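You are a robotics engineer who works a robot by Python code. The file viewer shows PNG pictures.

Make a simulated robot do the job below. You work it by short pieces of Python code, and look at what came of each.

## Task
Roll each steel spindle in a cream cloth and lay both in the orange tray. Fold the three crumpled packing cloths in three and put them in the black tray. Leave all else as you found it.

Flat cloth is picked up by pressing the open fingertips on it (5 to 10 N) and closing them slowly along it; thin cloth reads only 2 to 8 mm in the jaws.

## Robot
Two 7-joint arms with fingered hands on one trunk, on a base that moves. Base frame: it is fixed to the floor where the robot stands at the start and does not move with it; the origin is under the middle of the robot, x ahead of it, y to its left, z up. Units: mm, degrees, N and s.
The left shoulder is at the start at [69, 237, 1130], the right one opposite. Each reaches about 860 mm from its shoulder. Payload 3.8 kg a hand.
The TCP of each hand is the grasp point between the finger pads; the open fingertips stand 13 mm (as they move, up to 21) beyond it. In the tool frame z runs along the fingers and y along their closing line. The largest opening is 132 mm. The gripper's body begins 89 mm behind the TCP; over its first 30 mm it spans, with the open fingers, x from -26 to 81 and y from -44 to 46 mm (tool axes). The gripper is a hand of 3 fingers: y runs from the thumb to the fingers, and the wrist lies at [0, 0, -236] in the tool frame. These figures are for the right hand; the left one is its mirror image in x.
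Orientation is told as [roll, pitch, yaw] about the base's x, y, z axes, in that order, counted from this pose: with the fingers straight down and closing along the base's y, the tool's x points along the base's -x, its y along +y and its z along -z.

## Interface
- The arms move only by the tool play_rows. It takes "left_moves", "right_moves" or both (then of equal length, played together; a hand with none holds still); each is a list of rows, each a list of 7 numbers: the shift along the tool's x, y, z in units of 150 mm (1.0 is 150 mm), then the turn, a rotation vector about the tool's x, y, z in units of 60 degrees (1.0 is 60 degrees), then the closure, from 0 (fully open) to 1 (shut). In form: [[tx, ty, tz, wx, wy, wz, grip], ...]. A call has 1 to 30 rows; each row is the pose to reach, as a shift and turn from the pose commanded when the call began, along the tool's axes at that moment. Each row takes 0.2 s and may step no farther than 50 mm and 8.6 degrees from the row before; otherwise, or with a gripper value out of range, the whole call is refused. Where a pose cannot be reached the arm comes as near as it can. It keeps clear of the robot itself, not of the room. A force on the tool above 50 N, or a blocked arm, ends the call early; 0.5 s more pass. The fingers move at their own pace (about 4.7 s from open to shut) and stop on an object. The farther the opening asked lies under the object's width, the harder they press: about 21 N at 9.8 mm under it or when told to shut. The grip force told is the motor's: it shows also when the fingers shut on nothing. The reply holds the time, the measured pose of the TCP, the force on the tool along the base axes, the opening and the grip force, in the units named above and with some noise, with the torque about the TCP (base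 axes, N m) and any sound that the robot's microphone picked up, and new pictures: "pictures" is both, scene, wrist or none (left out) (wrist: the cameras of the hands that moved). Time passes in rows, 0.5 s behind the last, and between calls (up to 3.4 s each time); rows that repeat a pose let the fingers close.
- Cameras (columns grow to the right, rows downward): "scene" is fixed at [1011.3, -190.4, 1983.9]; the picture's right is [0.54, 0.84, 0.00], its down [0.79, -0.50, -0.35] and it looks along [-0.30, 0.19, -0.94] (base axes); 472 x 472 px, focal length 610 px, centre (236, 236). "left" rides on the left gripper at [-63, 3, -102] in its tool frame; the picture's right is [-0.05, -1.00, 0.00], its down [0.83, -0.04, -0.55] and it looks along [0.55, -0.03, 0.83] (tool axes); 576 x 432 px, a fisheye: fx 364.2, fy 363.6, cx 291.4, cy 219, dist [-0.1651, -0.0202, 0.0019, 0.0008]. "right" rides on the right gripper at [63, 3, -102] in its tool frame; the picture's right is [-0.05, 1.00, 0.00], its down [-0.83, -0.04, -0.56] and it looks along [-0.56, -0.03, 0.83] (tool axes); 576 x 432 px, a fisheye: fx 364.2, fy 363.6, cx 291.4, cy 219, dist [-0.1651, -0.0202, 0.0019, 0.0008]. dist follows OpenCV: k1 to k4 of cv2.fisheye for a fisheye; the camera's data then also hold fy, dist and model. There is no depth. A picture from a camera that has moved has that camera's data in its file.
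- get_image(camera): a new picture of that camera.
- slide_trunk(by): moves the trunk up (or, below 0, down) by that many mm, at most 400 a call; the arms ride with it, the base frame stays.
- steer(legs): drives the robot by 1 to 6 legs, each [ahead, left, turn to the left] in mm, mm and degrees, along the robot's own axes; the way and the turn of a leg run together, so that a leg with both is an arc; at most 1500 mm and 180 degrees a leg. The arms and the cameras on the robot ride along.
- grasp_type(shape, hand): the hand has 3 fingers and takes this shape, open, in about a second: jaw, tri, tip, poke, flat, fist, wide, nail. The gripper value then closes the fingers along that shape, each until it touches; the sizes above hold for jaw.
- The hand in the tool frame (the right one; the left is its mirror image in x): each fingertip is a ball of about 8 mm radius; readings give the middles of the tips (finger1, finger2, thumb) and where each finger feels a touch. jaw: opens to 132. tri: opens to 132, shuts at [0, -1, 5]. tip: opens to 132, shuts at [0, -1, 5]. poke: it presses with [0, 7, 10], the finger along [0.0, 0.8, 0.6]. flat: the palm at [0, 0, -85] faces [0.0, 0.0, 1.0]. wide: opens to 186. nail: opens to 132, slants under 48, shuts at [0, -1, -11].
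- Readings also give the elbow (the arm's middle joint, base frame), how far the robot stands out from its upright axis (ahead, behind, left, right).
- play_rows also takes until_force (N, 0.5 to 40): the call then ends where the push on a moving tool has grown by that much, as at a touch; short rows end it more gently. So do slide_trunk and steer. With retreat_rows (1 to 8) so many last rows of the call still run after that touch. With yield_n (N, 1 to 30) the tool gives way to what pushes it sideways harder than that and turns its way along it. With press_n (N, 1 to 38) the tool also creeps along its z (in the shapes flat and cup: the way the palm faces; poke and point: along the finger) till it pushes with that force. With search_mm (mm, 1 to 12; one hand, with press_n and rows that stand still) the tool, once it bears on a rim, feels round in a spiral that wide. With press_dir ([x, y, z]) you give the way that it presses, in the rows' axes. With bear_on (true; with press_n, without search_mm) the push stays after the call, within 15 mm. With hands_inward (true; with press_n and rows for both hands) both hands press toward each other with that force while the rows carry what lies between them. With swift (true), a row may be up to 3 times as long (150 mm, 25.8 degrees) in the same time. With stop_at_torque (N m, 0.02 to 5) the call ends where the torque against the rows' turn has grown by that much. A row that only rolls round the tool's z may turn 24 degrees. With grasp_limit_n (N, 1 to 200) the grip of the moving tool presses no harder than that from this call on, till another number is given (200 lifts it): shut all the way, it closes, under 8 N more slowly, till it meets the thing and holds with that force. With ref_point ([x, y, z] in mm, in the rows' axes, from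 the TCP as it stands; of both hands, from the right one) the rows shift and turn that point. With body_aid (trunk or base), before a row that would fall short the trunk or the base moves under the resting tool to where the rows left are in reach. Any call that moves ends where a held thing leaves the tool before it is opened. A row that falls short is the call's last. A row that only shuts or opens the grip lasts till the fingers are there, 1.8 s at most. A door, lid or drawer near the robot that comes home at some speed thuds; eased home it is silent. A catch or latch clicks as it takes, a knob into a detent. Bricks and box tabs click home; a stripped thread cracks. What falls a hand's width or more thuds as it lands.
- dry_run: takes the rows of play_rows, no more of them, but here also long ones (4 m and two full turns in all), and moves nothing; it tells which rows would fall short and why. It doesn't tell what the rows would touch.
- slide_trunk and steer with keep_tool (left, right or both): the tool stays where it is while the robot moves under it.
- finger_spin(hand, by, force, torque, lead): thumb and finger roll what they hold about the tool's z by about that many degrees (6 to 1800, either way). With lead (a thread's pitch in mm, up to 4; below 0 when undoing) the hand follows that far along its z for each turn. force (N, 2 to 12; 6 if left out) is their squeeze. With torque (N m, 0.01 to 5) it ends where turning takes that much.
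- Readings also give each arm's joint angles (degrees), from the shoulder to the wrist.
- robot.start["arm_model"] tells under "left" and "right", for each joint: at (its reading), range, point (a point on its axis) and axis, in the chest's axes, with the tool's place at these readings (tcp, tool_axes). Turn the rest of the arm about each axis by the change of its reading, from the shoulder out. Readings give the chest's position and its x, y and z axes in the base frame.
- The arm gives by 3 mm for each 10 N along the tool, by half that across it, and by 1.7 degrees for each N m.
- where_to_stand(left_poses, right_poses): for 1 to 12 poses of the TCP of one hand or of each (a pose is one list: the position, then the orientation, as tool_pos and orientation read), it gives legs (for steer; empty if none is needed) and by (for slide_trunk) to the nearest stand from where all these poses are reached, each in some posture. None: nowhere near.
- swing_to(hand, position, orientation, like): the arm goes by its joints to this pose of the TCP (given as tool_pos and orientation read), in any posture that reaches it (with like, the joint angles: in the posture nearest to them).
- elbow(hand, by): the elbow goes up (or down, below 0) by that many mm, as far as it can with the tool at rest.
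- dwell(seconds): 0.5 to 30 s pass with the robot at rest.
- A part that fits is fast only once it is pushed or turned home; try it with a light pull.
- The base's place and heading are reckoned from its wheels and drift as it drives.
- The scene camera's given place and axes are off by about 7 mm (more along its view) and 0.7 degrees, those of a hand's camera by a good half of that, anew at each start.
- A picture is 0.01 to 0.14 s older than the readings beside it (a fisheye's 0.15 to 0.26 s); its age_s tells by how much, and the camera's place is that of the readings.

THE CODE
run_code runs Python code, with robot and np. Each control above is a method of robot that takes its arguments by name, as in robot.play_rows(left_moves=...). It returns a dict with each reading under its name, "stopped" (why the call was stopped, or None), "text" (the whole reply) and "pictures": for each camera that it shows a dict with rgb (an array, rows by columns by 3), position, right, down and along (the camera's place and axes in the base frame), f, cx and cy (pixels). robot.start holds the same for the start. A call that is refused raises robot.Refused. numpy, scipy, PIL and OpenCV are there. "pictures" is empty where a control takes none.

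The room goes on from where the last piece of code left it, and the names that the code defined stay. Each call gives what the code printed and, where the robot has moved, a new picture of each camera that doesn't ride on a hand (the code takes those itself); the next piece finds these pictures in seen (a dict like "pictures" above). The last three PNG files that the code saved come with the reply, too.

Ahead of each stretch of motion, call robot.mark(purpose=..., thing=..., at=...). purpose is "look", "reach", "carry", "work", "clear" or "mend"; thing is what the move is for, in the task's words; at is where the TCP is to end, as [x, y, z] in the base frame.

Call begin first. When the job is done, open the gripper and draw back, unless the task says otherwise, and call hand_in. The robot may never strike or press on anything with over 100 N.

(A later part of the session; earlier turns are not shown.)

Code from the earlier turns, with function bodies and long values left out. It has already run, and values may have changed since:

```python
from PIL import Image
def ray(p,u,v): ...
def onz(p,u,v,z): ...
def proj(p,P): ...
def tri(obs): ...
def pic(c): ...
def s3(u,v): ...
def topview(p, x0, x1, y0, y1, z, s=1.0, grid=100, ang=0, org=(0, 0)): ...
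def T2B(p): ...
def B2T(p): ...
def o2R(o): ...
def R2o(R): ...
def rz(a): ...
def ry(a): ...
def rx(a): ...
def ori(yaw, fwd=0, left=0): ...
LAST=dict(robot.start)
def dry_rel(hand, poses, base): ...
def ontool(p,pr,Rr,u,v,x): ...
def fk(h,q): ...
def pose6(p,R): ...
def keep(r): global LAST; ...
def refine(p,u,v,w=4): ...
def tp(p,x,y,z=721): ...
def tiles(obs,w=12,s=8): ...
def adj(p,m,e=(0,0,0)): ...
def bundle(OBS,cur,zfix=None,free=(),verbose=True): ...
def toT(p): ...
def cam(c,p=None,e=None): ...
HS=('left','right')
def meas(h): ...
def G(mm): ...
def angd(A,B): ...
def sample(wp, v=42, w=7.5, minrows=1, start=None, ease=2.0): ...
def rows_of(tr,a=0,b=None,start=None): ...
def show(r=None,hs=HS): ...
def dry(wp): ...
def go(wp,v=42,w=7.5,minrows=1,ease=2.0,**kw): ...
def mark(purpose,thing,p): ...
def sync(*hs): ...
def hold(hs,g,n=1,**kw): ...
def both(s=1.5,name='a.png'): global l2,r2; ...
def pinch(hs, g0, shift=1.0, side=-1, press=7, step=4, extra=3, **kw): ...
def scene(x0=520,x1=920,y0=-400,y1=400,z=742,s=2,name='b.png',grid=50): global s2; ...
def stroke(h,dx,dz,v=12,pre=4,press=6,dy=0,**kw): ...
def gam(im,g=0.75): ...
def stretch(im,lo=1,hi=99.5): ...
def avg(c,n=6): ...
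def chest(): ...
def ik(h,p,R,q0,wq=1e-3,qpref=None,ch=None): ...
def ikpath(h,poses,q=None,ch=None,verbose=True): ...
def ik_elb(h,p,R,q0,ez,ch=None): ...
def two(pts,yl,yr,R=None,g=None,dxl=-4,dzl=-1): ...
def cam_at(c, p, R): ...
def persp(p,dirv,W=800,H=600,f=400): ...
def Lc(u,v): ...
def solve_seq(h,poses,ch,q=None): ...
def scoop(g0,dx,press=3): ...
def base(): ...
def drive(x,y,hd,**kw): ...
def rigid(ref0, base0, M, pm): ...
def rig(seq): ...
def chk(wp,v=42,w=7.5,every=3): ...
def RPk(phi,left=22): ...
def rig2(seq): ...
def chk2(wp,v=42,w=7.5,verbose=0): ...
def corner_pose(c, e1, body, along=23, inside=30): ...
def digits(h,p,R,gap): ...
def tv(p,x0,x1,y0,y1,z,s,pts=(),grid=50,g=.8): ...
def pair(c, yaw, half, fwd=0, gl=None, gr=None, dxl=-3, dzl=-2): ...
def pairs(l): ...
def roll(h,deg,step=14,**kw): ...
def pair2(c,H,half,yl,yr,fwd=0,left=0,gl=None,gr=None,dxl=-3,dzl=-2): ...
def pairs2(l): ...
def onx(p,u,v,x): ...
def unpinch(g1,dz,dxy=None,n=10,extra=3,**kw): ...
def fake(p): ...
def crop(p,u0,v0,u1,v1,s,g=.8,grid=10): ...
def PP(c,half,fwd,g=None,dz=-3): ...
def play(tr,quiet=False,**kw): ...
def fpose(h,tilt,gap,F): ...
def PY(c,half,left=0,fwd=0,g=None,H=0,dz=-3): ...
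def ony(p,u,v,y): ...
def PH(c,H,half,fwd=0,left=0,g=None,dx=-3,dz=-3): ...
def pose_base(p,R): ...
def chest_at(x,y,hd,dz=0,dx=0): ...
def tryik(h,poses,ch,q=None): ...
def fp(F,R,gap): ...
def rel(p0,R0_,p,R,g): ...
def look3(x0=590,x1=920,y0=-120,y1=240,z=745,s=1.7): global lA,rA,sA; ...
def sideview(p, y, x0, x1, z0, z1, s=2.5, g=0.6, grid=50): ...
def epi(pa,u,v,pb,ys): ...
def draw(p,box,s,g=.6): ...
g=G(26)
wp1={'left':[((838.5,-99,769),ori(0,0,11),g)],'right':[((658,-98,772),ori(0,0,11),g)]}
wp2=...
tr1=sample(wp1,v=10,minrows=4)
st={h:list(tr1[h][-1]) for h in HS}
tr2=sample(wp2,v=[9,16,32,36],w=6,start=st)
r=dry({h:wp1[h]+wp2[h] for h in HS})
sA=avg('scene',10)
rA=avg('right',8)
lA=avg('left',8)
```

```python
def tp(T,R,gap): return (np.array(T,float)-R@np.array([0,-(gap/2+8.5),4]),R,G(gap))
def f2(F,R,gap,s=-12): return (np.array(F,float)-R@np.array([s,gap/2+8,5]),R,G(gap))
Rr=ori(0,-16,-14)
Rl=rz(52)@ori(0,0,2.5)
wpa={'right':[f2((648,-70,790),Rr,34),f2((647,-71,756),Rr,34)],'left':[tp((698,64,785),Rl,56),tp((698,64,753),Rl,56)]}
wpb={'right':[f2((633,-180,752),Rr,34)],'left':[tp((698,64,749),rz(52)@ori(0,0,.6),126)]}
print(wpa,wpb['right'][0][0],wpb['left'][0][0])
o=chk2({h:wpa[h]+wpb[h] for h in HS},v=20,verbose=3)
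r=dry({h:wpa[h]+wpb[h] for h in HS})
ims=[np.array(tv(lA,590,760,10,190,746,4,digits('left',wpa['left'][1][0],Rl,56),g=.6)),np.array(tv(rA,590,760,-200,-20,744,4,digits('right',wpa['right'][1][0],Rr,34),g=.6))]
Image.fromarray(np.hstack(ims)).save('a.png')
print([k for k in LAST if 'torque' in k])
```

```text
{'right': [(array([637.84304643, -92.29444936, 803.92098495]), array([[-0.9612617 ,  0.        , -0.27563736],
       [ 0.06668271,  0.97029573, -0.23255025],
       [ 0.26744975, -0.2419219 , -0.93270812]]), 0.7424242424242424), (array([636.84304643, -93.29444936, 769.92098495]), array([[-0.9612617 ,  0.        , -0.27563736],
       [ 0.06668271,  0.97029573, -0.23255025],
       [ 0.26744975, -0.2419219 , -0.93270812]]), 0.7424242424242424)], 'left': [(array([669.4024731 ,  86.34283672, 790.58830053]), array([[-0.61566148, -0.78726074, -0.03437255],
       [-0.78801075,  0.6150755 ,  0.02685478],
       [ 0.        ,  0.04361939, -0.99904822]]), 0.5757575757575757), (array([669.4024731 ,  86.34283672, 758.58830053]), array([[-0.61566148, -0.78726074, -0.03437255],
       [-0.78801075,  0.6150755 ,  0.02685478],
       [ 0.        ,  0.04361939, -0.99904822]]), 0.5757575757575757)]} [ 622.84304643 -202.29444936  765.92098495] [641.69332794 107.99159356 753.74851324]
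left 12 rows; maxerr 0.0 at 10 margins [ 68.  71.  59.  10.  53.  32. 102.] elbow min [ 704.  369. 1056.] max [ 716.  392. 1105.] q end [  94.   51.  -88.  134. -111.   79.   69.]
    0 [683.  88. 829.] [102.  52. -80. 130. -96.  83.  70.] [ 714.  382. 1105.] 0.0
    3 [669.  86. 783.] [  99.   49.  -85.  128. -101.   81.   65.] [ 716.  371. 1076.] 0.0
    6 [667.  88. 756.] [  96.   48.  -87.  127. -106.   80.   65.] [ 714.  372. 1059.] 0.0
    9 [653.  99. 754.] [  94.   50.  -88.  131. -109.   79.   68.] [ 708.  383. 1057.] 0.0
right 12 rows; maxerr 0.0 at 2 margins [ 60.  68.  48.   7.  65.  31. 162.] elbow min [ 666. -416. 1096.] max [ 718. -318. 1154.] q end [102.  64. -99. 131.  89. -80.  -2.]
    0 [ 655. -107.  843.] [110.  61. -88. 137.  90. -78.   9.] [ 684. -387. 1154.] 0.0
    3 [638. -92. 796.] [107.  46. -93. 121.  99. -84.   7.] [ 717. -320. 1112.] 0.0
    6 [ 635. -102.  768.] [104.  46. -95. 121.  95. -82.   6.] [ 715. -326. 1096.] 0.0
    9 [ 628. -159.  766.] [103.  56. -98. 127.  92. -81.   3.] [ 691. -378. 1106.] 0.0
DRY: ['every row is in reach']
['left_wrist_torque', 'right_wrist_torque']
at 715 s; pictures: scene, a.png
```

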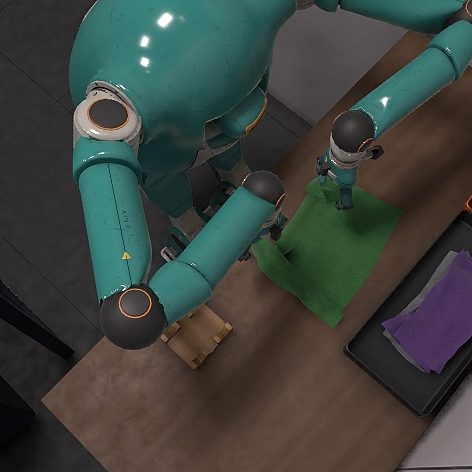

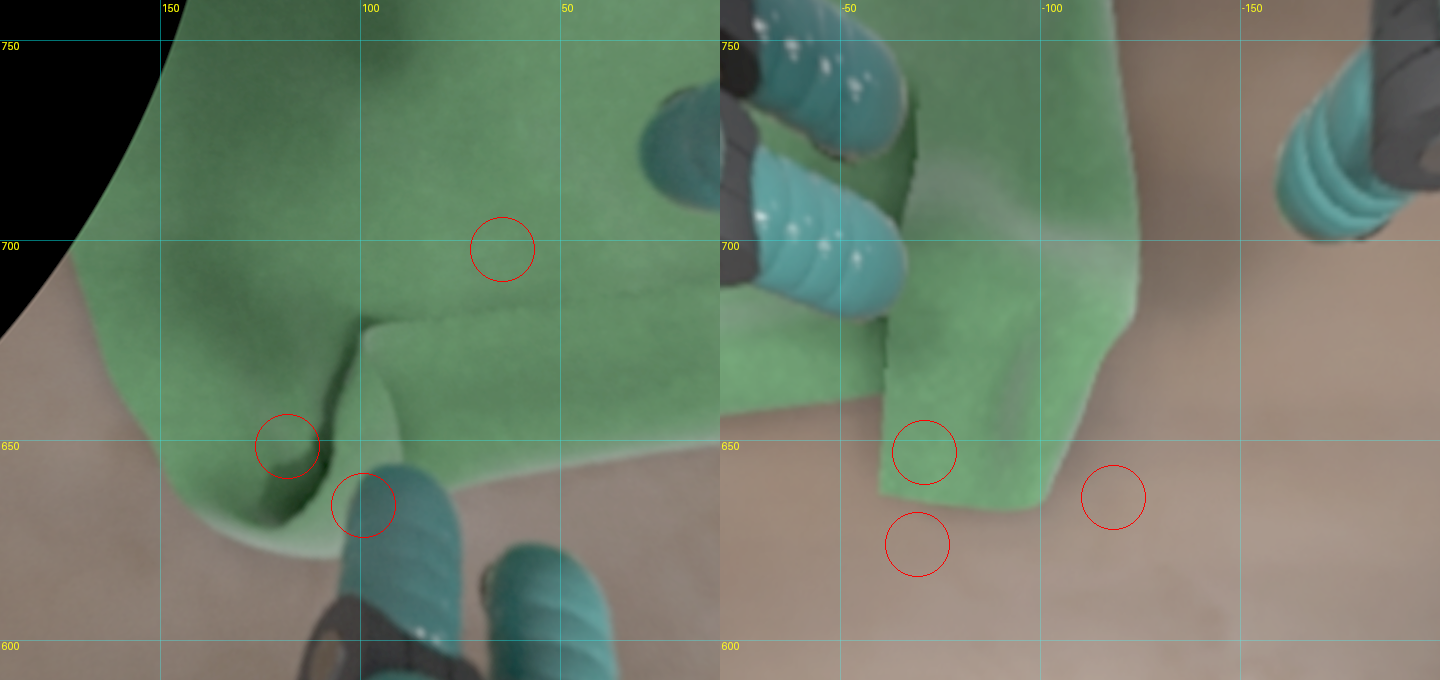

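```python
def RL(yaw,t): return rz(yaw)@ori(0,-5,t)
wpa={'right':[f2((648,-71,788),Rr,34),f2((647,-72,757),Rr,34)],'left':[tp((698,48,785),RL(60,3),62),tp((698,48,754),RL(60,3),62)]}
wpb={'right':[f2((633,-180,752),Rr,34)],'left':[tp((698,48,749),RL(54,.8),130)]}
print([d.round(0) for d in digits('left',*wpa['left'][1][:2],62)],[d.round(0) for d in digits('left',*wpb['left'][0][:2],130)])
r=dry({h:wpa[h]+wpb[h] for h in HS})
if 'every row' in r['text']:
    mark('reach','green packing cloth',wpa['left'][1][0])
    go(wpa,v=[26,14],quiet=True)
    r=hold(HS,None,4,press_n=4);sync()
    for h in HS:
        F=B2T(LAST[h+'_contact_force']);T=B2T(LAST[h+'_wrist_torque']);print(h,F.round(1),T.round(3),[d.round(0) for d in digits(h,*meas(h),LAST[h+'_finger_gap'])])
    both()
```

```text
[array([624.,  77., 758.]), array([636.,  98., 756.]), array([698.,  48., 754.])] [array([572., 124., 751.]), array([586., 144., 749.]), array([698.,  48., 749.])]
DRY: ['every row is in reach']
t 718.0 stopped: None
 left: p [664.   66.4 754.6] cmd err [-0.2 -1.5 -5.4] 0.2deg F [-0.4  0.3  3.8] gap 60.9 grip 0.0 elbow [ 713.  369. 1051.] q [94.5, 46.9, -84.8, 124.4, -103.0, 76.2, 70.1]
 right: p [633.9 -94.8 764. ] cmd err [-3.  -0.5 -6.9] 0.3deg F [-0.1  0.9  2.5] gap 33.9 grip 0.0 elbow [ 718. -317. 1094.] q [104.9, 44.4, -95.9, 119.7, 95.1, -81.2, 6.8]
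 > left_touch: [-, -, [-4.7, -43.8, 14.3]]
 > left joints allow a turn about the tool's z of: [240.0, -110.0]
 > right joints allow a turn about the tool's z of: [200.0, -180.0]
left [-0.4  0.3  3.8] [ 0.016 -0.211  0.03 ] [array([624.,  75., 753.]), array([636.,  96., 751.]), array([697.,  47., 749.])]
right [-0.1  0.9  2.5] [-0.017 -0.026  0.04 ] [array([621., -71., 757.]), array([644., -73., 750.]), array([ 633., -120.,  766.])]
at 718 s; pictures: scene, a.png
```

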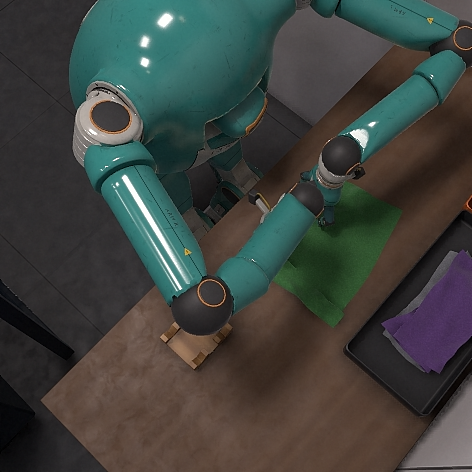

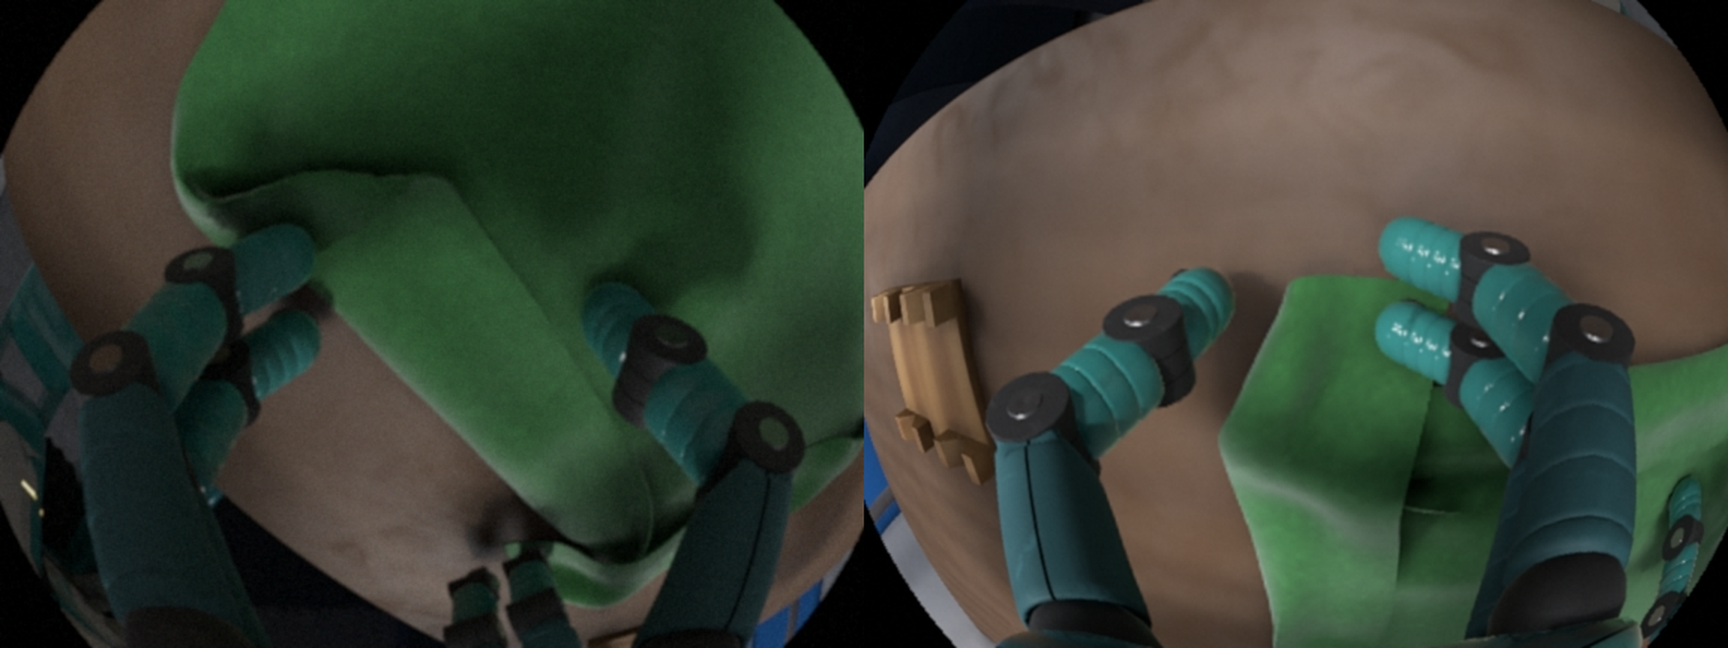

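```python
T=digits('left',*meas('left'),62)[2];F=digits('right',*meas('right'),34)[1]
n=14;tr={'left':[tp(T,RL(60,2.0),62),tp(T,RL(60,1.3),62)],'right':[f2(F,Rr,34)]*2}
for i in range(1,n+1):
    s=i/n;e=s*s*(3-2*s)*.5+s*.5
    tr['left'].append(tp(T,RL(60-6*s,1.3-.65*s),62+68*s))
    tr['right'].append(f2(F+np.array([633-F[0],-180-F[1],0])*e,Rr,34))
for h in HS: tr[h].append(tr[h][-1])
mark('work','green packing cloth',tr['left'][-1][0])
r=play(tr,press_n=4);sync()
for h in HS: print(h,B2T(LAST[h+'_wrist_torque']).round(3),[d.round(0) for d in digits(h,*meas(h),LAST[h+'_finger_gap'])])
look3(540,900,-220,220,744,1.4)
```

```text
t 721.9 stopped: None
 left: p [638.   89.6 752.3] cmd err [-0.1 -0.5 -1. ] 0.3deg F [-0.1 -0.8  4.9] gap 130.2 grip 0.1 elbow [ 704.  392. 1050.] q [92.7, 50.9, -86.6, 132.7, -108.8, 75.8, 69.3]
 right: p [ 622.  -202.5  764. ] cmd err [-0.8 -0.2  0. ] 0.4deg F [0.3 1.3 2.6] gap 33.9 grip 0.0 elbow [ 666. -418. 1113.] q [101.2, 64.5, -99.0, 130.7, 89.0, -80.1, -1.5]
 > right_touch: [-, [-16.2, 24.2, 14.0], -]
 > left joints allow a turn about the tool's z of: [250.0, -120.0]
 > right joints allow a turn about the tool's z of: [170.0, -170.0]
left [ 0.022 -0.151  0.03 ] [array([571., 122., 749.]), array([585., 142., 747.]), array([697.,  47., 747.])]
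right [-0.027 -0.024  0.02 ] [array([ 609., -179.,  757.]), array([ 632., -180.,  750.]), array([ 621., -228.,  766.])]
at 722 s; pictures: scene, a.png, b.png
```

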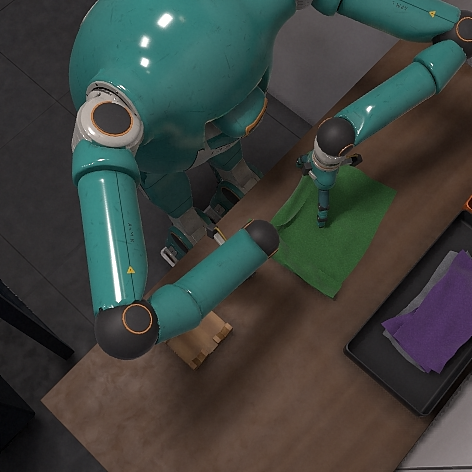

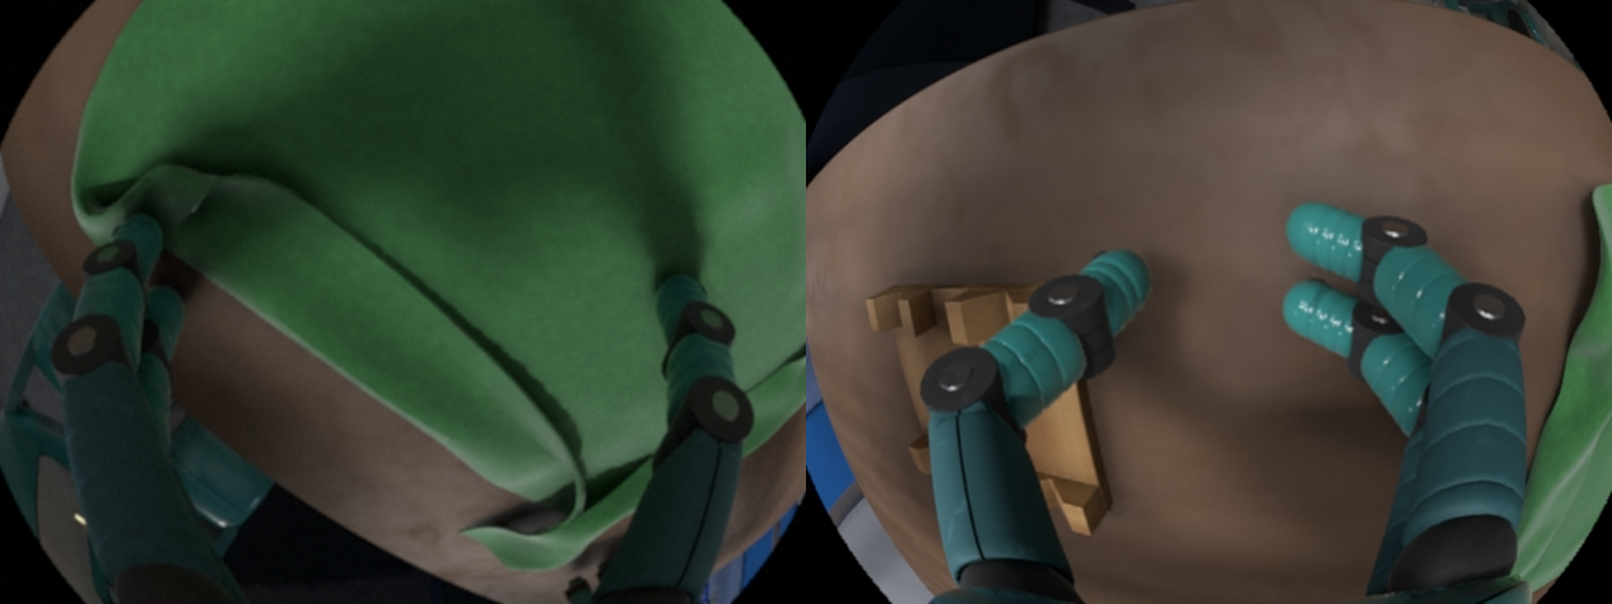

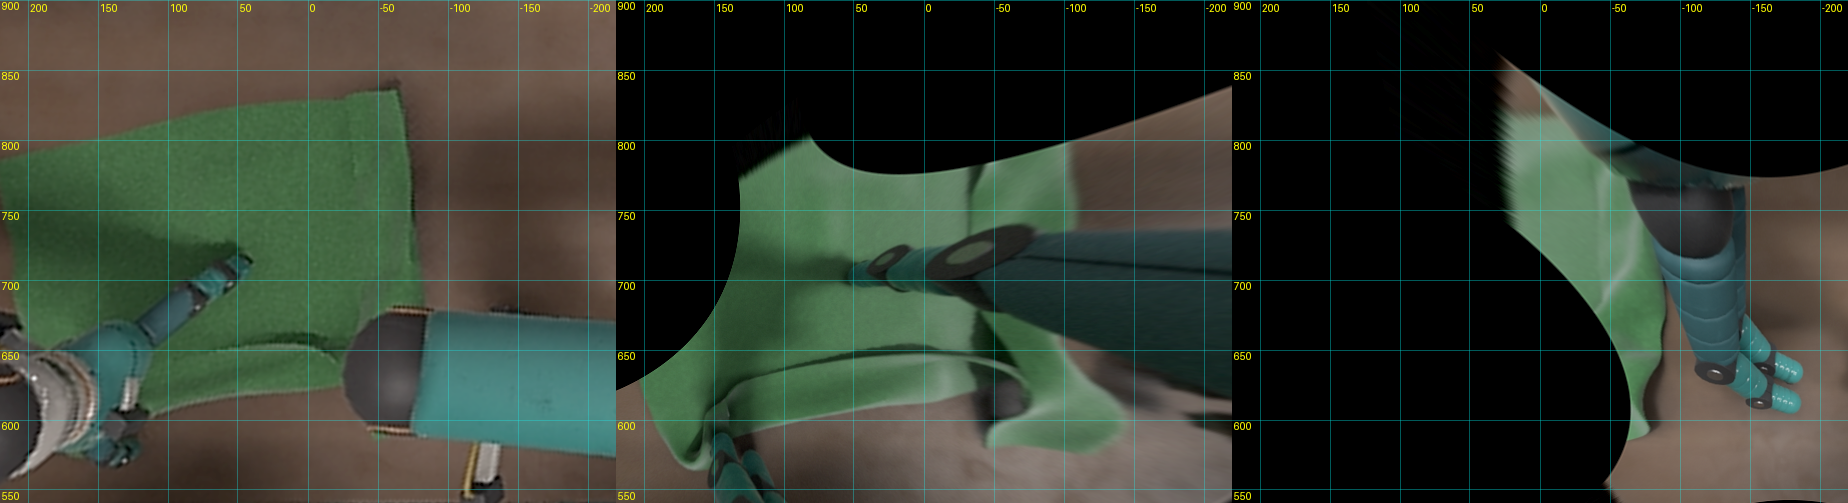

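```python
lA=avg('left',12);sA=avg('scene',10)
Image.fromarray(np.hstack([crop(lA,40,90,200,240,6,g=.55),crop(lA,440,170,560,320,6,g=.55)])).save('a.png')
tv(sA,540,870,-110,260,744,3,g=.6).save('b.png')
Image.fromarray(crop(lA,300,290,460,432,6,g=.55)).save('c.png')
```

```text
at 722 s; pictures: a.png, b.png, c.png
```

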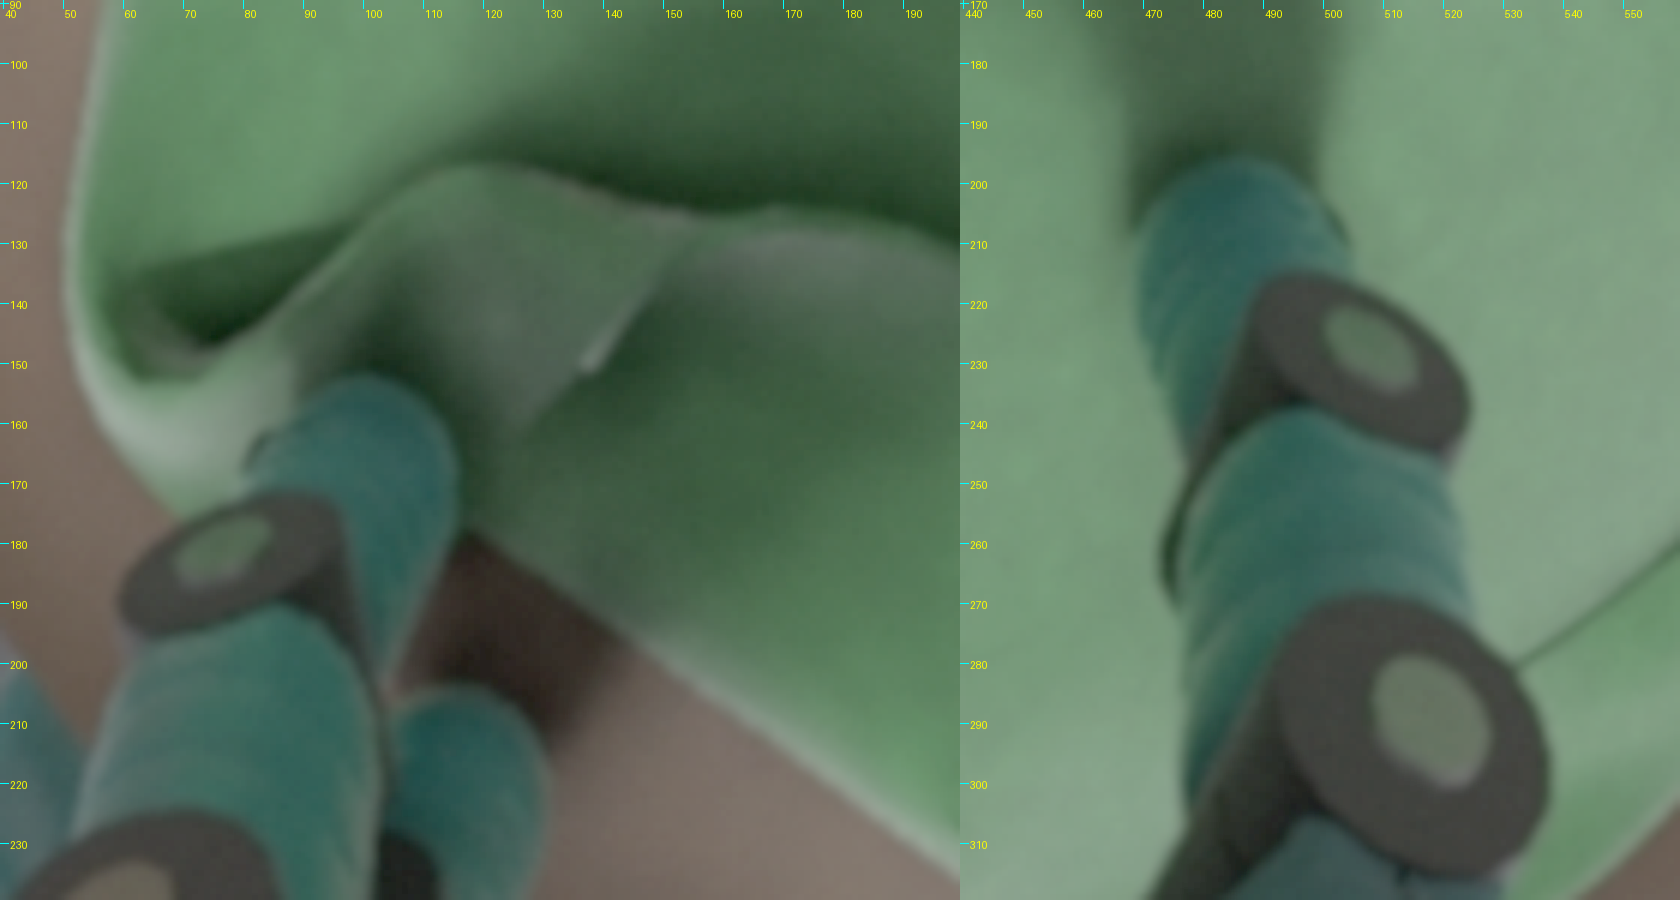

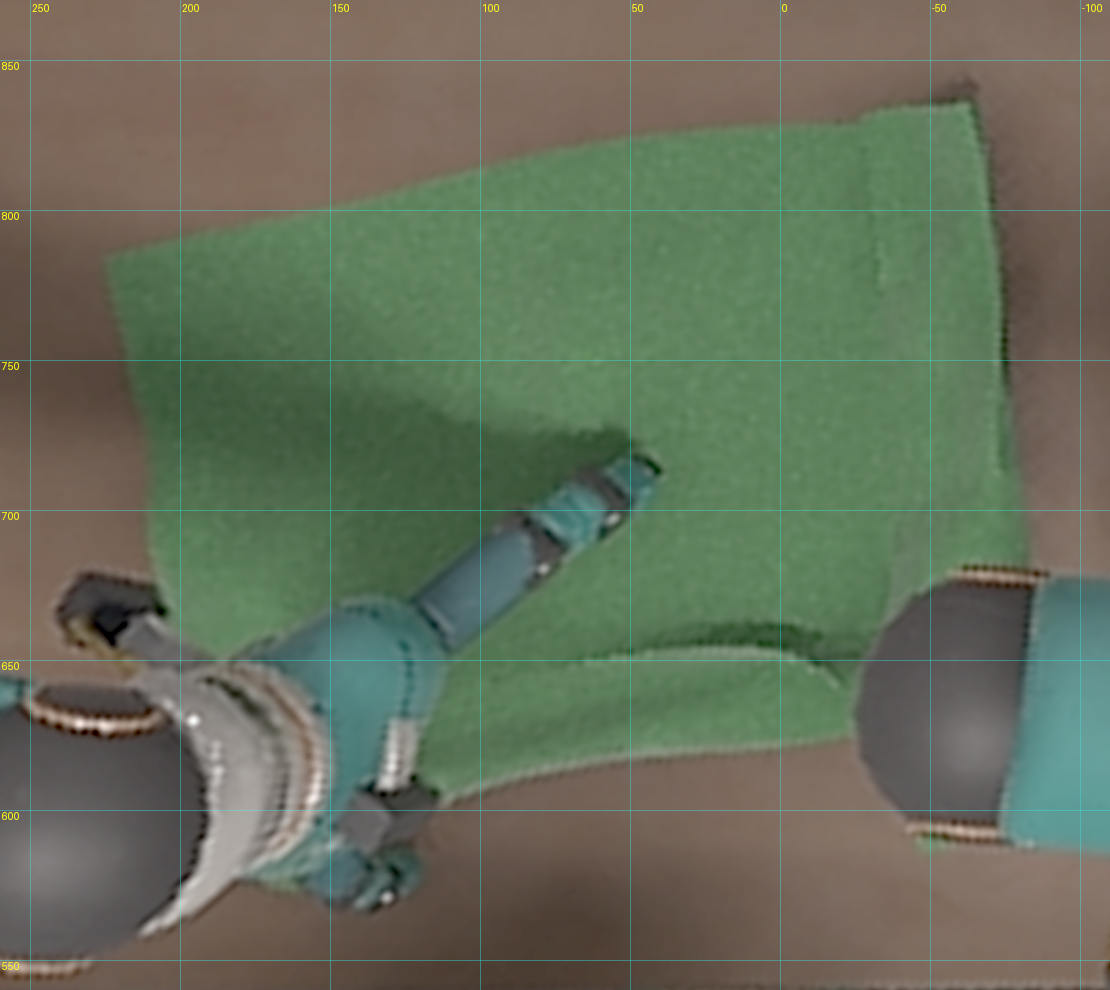

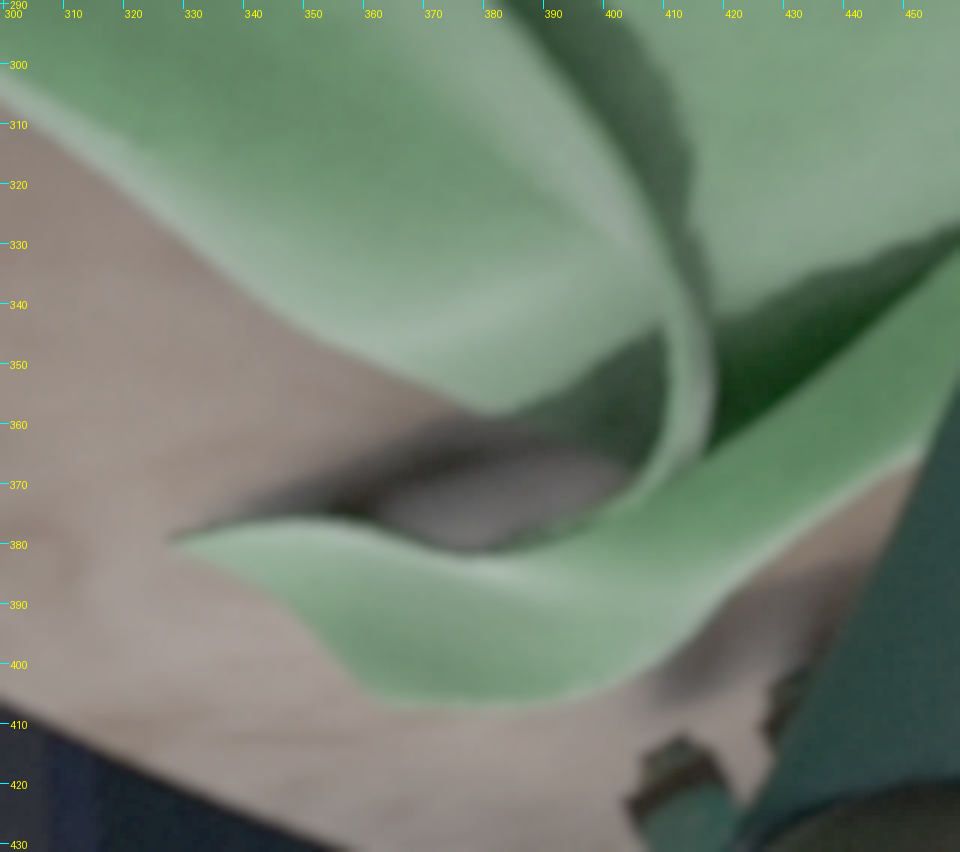

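```python
Rr2=ori(0,-13,0)
wp={'right':[((620,-185,800),ori(0,-15,-9),G(64)),((610,-72,818),Rr2,G(64))]}
o=chk2(wp,v=28);r=dry(wp)
mark('mend','green packing cloth',(606,-62,762))
go(wp,v=[20,30])
rA=avg('right',8);lA=avg('left',6)
gam(Image.fromarray(rA['rgb']).resize((1440,1080),Image.LANCZOS),.6).save('a.png')
Image.fromarray(np.hstack([np.array(tv(p,560,720,-130,40,750,4.5,g=.6)) for p in (rA,lA)])).save('b.png')
```

```text
right 7 rows; maxerr 0.0 at 5 margins [ 63.  77.  49.   8.  69.  35. 162.] elbow min [ 657. -427. 1122.] max [ 702. -359. 1135.] q end [107.  54. -89. 134.  95. -73.  10.]
DRY: ['every row is in reach']
t 723.8 stopped: None
 right: p [609.5 -72.2 816. ] cmd err [-0.5 -0.2 -2. ] 0.3deg F [-0.2  0.5  0.7] gap 63.7 grip 0.1 elbow [ 703. -357. 1122.] q [106.6, 53.2, -89.1, 133.4, 94.4, -73.7, 10.0]
 > right joints allow a turn about the tool's z of: [160.0, -180.0]
at 724 s; pictures: scene, a.png, b.png
```

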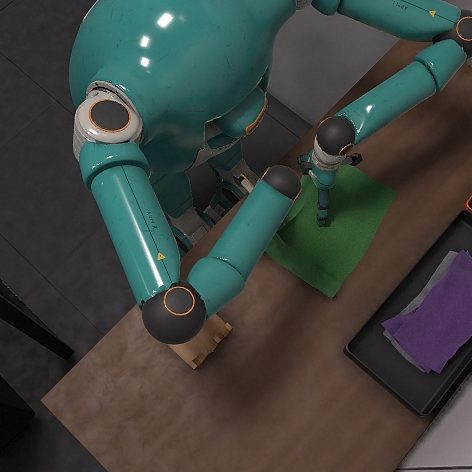

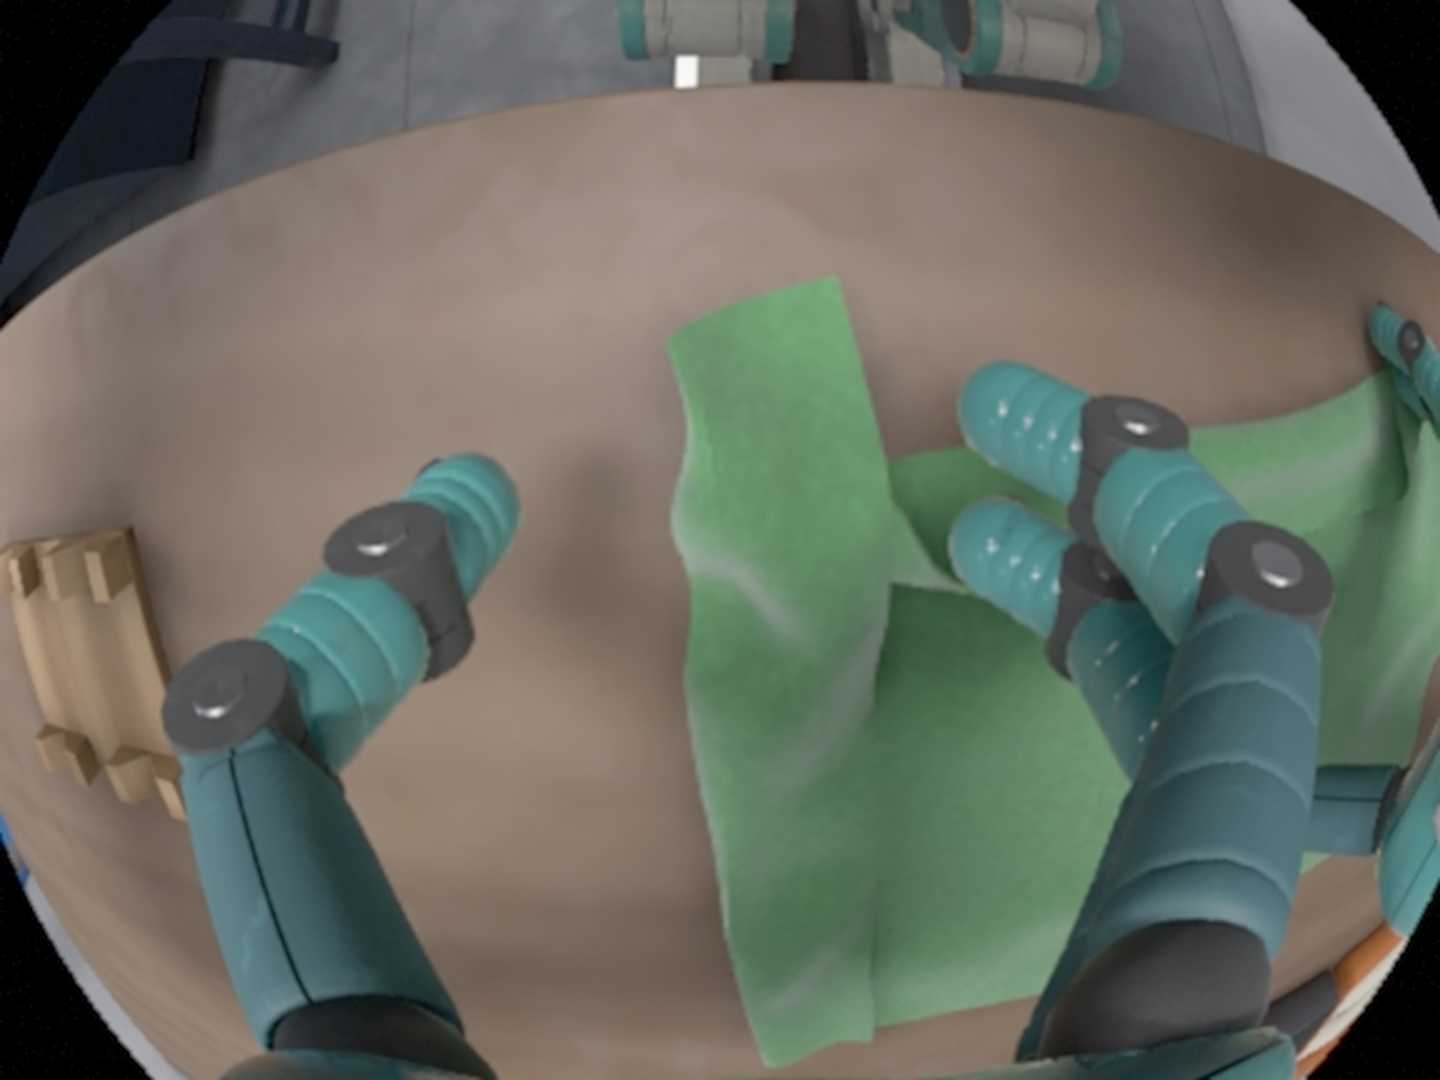

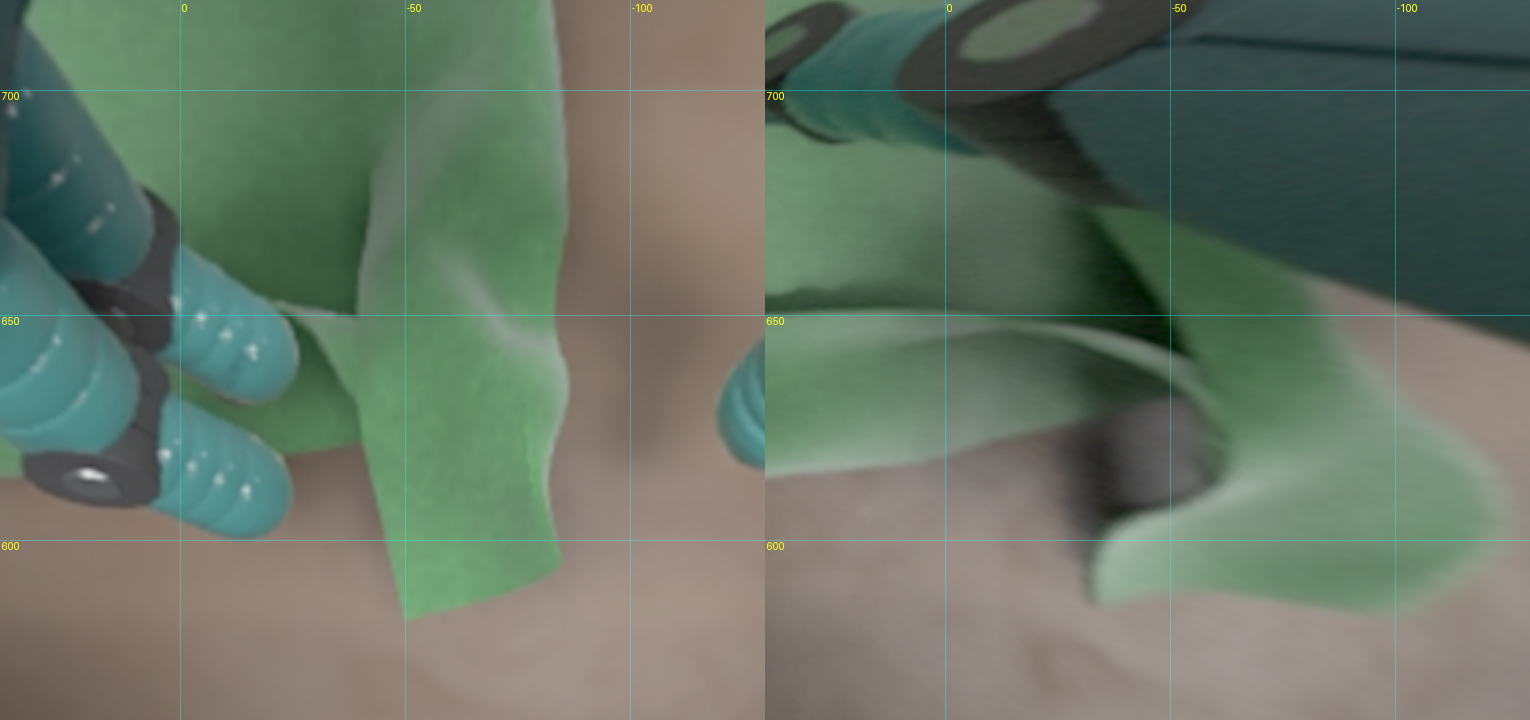

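```python
Rr2=ori(0,-12,0)
pl=meas('left')[0]
wp={'right':[((601,-65,785),Rr2,G(64)),((600,-64,760),Rr2,G(64))],'left':[((pl[0],pl[1],pl[2]+.3),RL(54,.3),G(130)),((pl[0],pl[1],pl[2]+.5),RL(54,-.3),G(130))]}
r=dry(wp)
mark('mend','green packing cloth',(600,-64,758))
go(wp,v=[22,13])
r1=avg('right',2)
r=hold('right',1.0,2)
r2=avg('right',3)
print(B2T(LAST['left_wrist_torque']),B2T(LAST['left_contact_force']))
gam(Image.fromarray(np.hstack([r1['rgb'],r2['rgb']])).resize((1728,648),Image.LANCZOS),.7).save('a.png')
```

```text
DRY: ['every row is in reach']
t 725.3 stopped: None
 right: p [600.1 -65.2 758. ] cmd err [ 0.1 -1.2 -2. ] 0.2deg F [-0.4  0.3  1.3] gap 63.7 grip 0.0 elbow [ 708. -342. 1084.] q [101.3, 48.2, -94.9, 131.4, 83.2, -70.2, 13.6]
 left: p [636.6  90.8 754.1] cmd err [-1.2  0.8  0.2] 0.5deg F [ 0.7 -0.7  5.1] gap 129.8 grip 0.1 elbow [ 702.  394. 1050.] q [92.4, 51.4, -86.5, 133.5, -109.4, 75.7, 69.4]
 > left joints allow a turn about the tool's z of: [290.0, -120.0]
 > right joints allow a turn about the tool's z of: [160.0, -180.0]
t 729.0 stopped: None
 right: p [600.  -64.8 758.7] cmd err [-0.  -0.8 -1.3] 0.2deg F [-0.2  1.1  2.5] gap 0.0 grip 21.4 elbow [ 708. -342. 1084.] q [101.4, 48.3, -94.8, 131.5, 83.2, -70.2, 13.6]
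 > right_touch: [-, [-15.9, 5.2, 14.7], -]
 > right joints allow a turn about the tool's z of: [160.0, -180.0]
[ 0.36015645  0.22469386 -0.01      ] [ 0.87560797 -1.37233767  4.8       ]
at 729 s; pictures: scene, a.png
```

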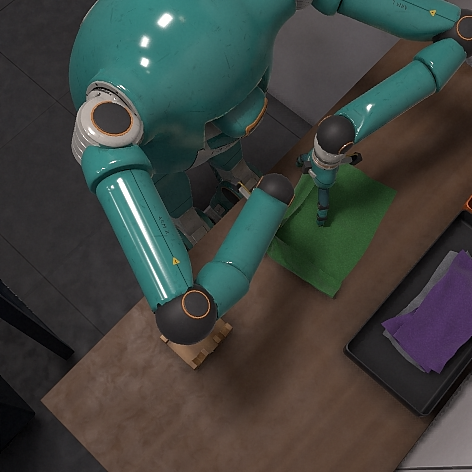

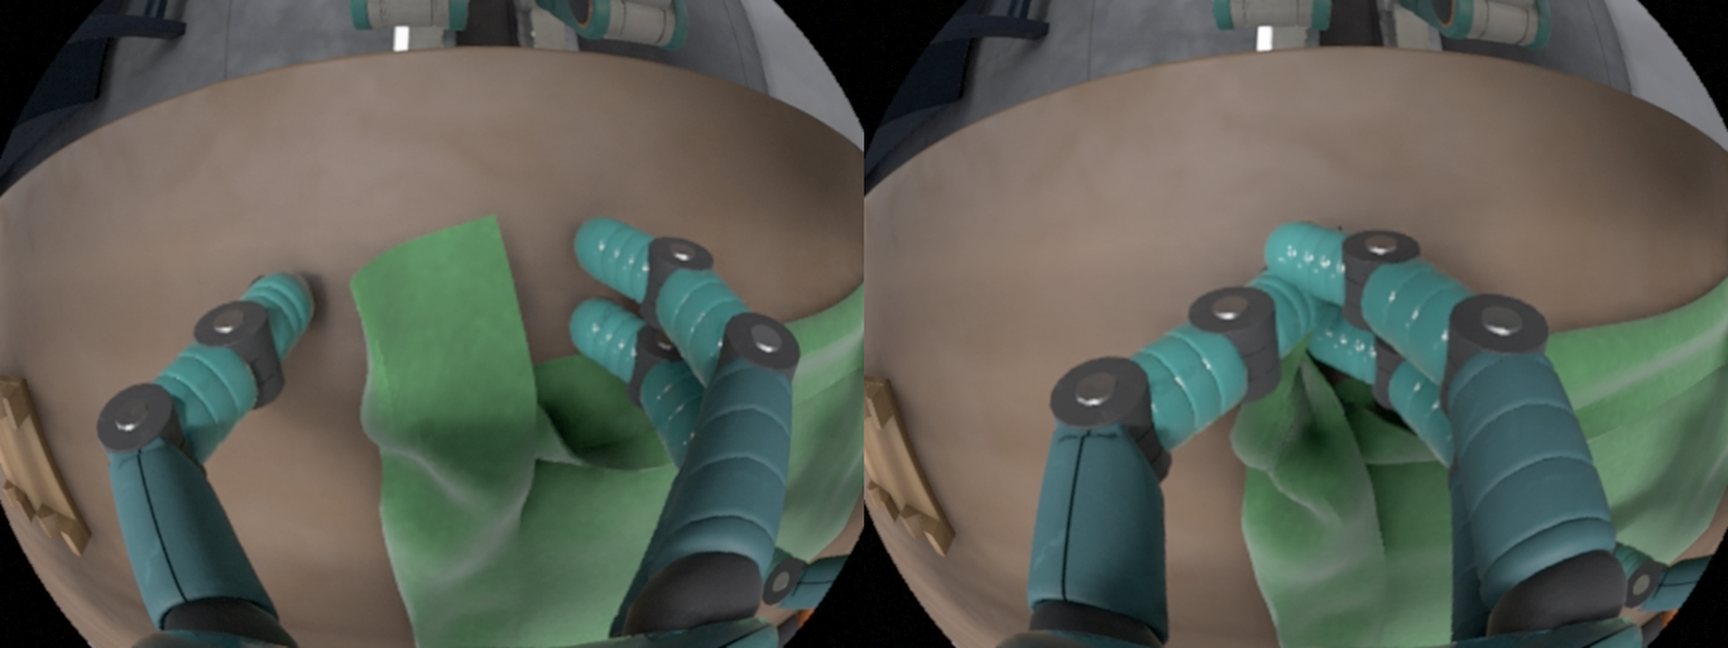

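```python
wp={'right':[((597,-78,792),ori(0,-14,0),1.0),((592,-125,797),ori(0,-20,3),1.0),((597,-158,772),ori(0,-24,6),1.0)]}
o=chk2(wp,v=14);r=dry(wp)
if 'every row' in r['text']:
    mark('work','green packing cloth',(597,-158,770))
    go(wp,v=14)
    look3(530,880,-220,240,744,1.35)
```

```text
right 10 rows; maxerr 0.0 at 5 margins [ 66.  72.  53.   8.  65.  44. 155.] elbow min [ 637. -449. 1091.] max [ 708. -344. 1115.] q end [ 95.  71. -93. 131.  99. -67. -17.]
DRY: ['every row is in reach']
t 731.5 stopped: None
 right: p [ 597.  -158.8  770.5] cmd err [ 0.  -0.8 -1.5] 0.1deg F [0.  0.5 1. ] gap 0.0 grip 3.0 elbow [ 636. -451. 1102.] q [94.2, 71.0, -92.3, 131.0, 98.7, -67.7, -17.4]
 > right joints allow a turn about the tool's z of: [190.0, -150.0]
at 732 s; pictures: scene, a.png, b.png
```

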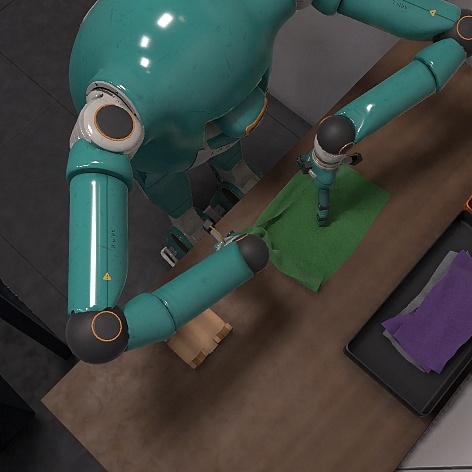

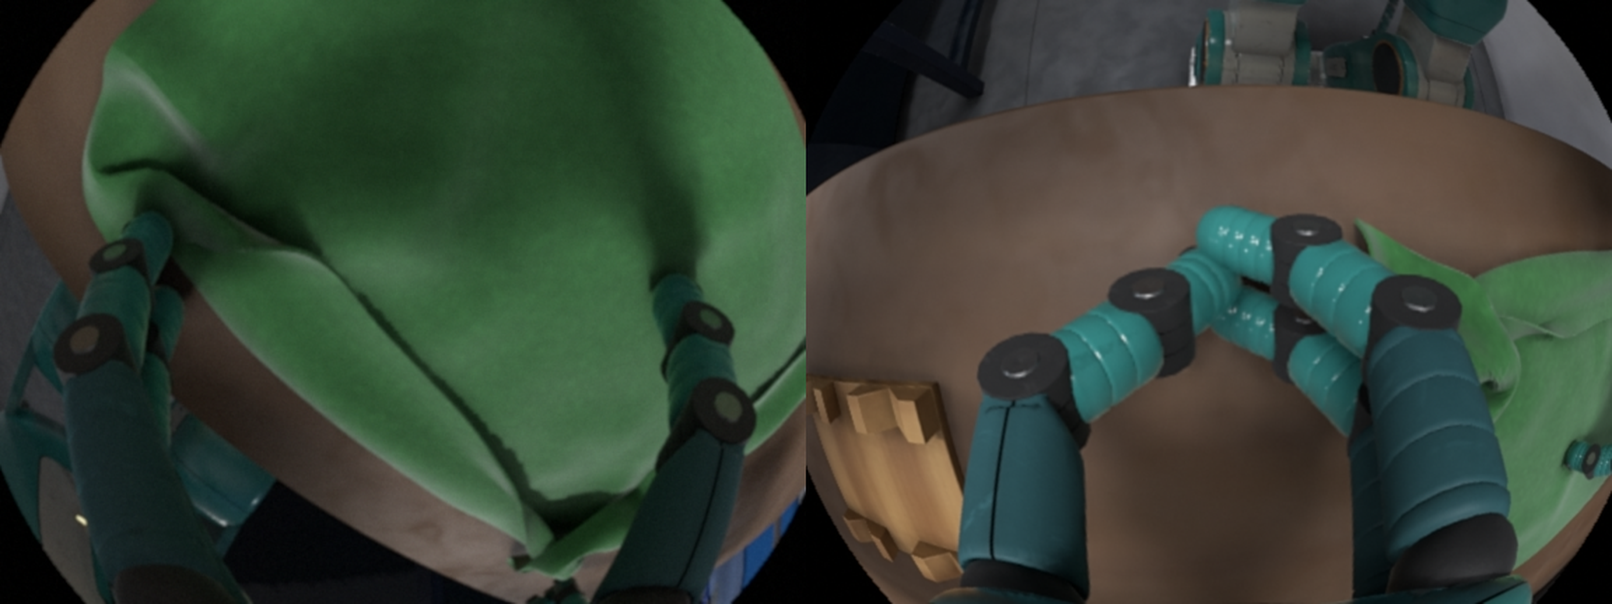

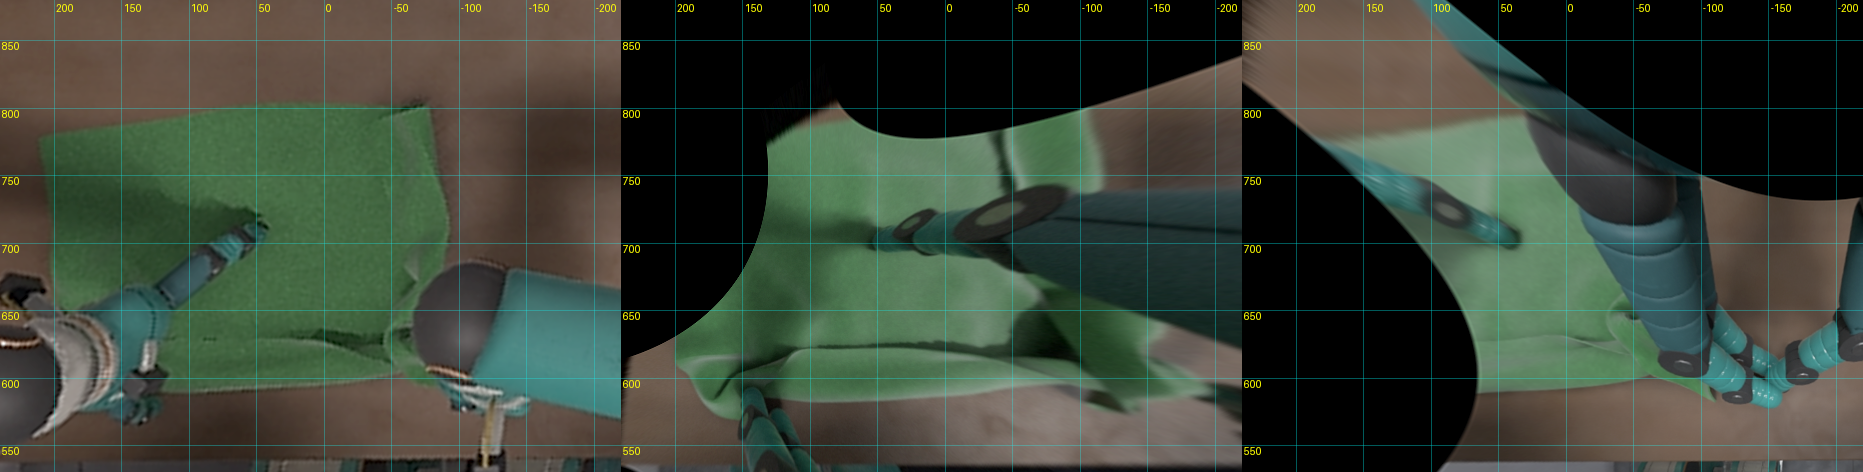

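```python
R3=rz(43)@ori(0,0,-2)
wp={'right':[((625,-150,815),ori(5,-18,3),G(36)),((720,-110,840),ori(28,-5),G(36)),((780,-76,822),R3,G(36))]}
o=chk2(wp,v=32);r=dry(wp)
mark('mend','green packing cloth',(780,-75,758))
go(wp,v=32)
rA=avg('right',8);lA=avg('left',6);sA=avg('scene',6)
gam(Image.fromarray(rA['rgb']).resize((1440,1080),Image.LANCZOS),.6).save('a.png')
Image.fromarray(np.hstack([np.array(tv(p,560,840,-150,40,750,3.4,g=.6)) for p in (rA,sA)])).save('b.png')
```

```text
right 9 rows; maxerr 0.0 at 7 margins [ 61.  76.  56.  11.  64.  37. 121.] elbow min [ 638. -449. 1113.] max [ 705. -351. 1145.] q end [109.  53. -88. 112.  88. -77. -51.]
DRY: ['every row is in reach']
t 734.1 stopped: None
 right: p [780.  -75.8 820.5] cmd err [ 0.   0.2 -1.5] 0.4deg F [-0.3  0.4  0.3] gap 37.1 grip 0.0 elbow [ 706. -349. 1132.] q [108.8, 52.1, -87.9, 111.5, 87.6, -77.1, -50.5]
 > right joints allow a turn about the tool's z of: [220.0, -120.0]
at 734 s; pictures: scene, a.png, b.png
```

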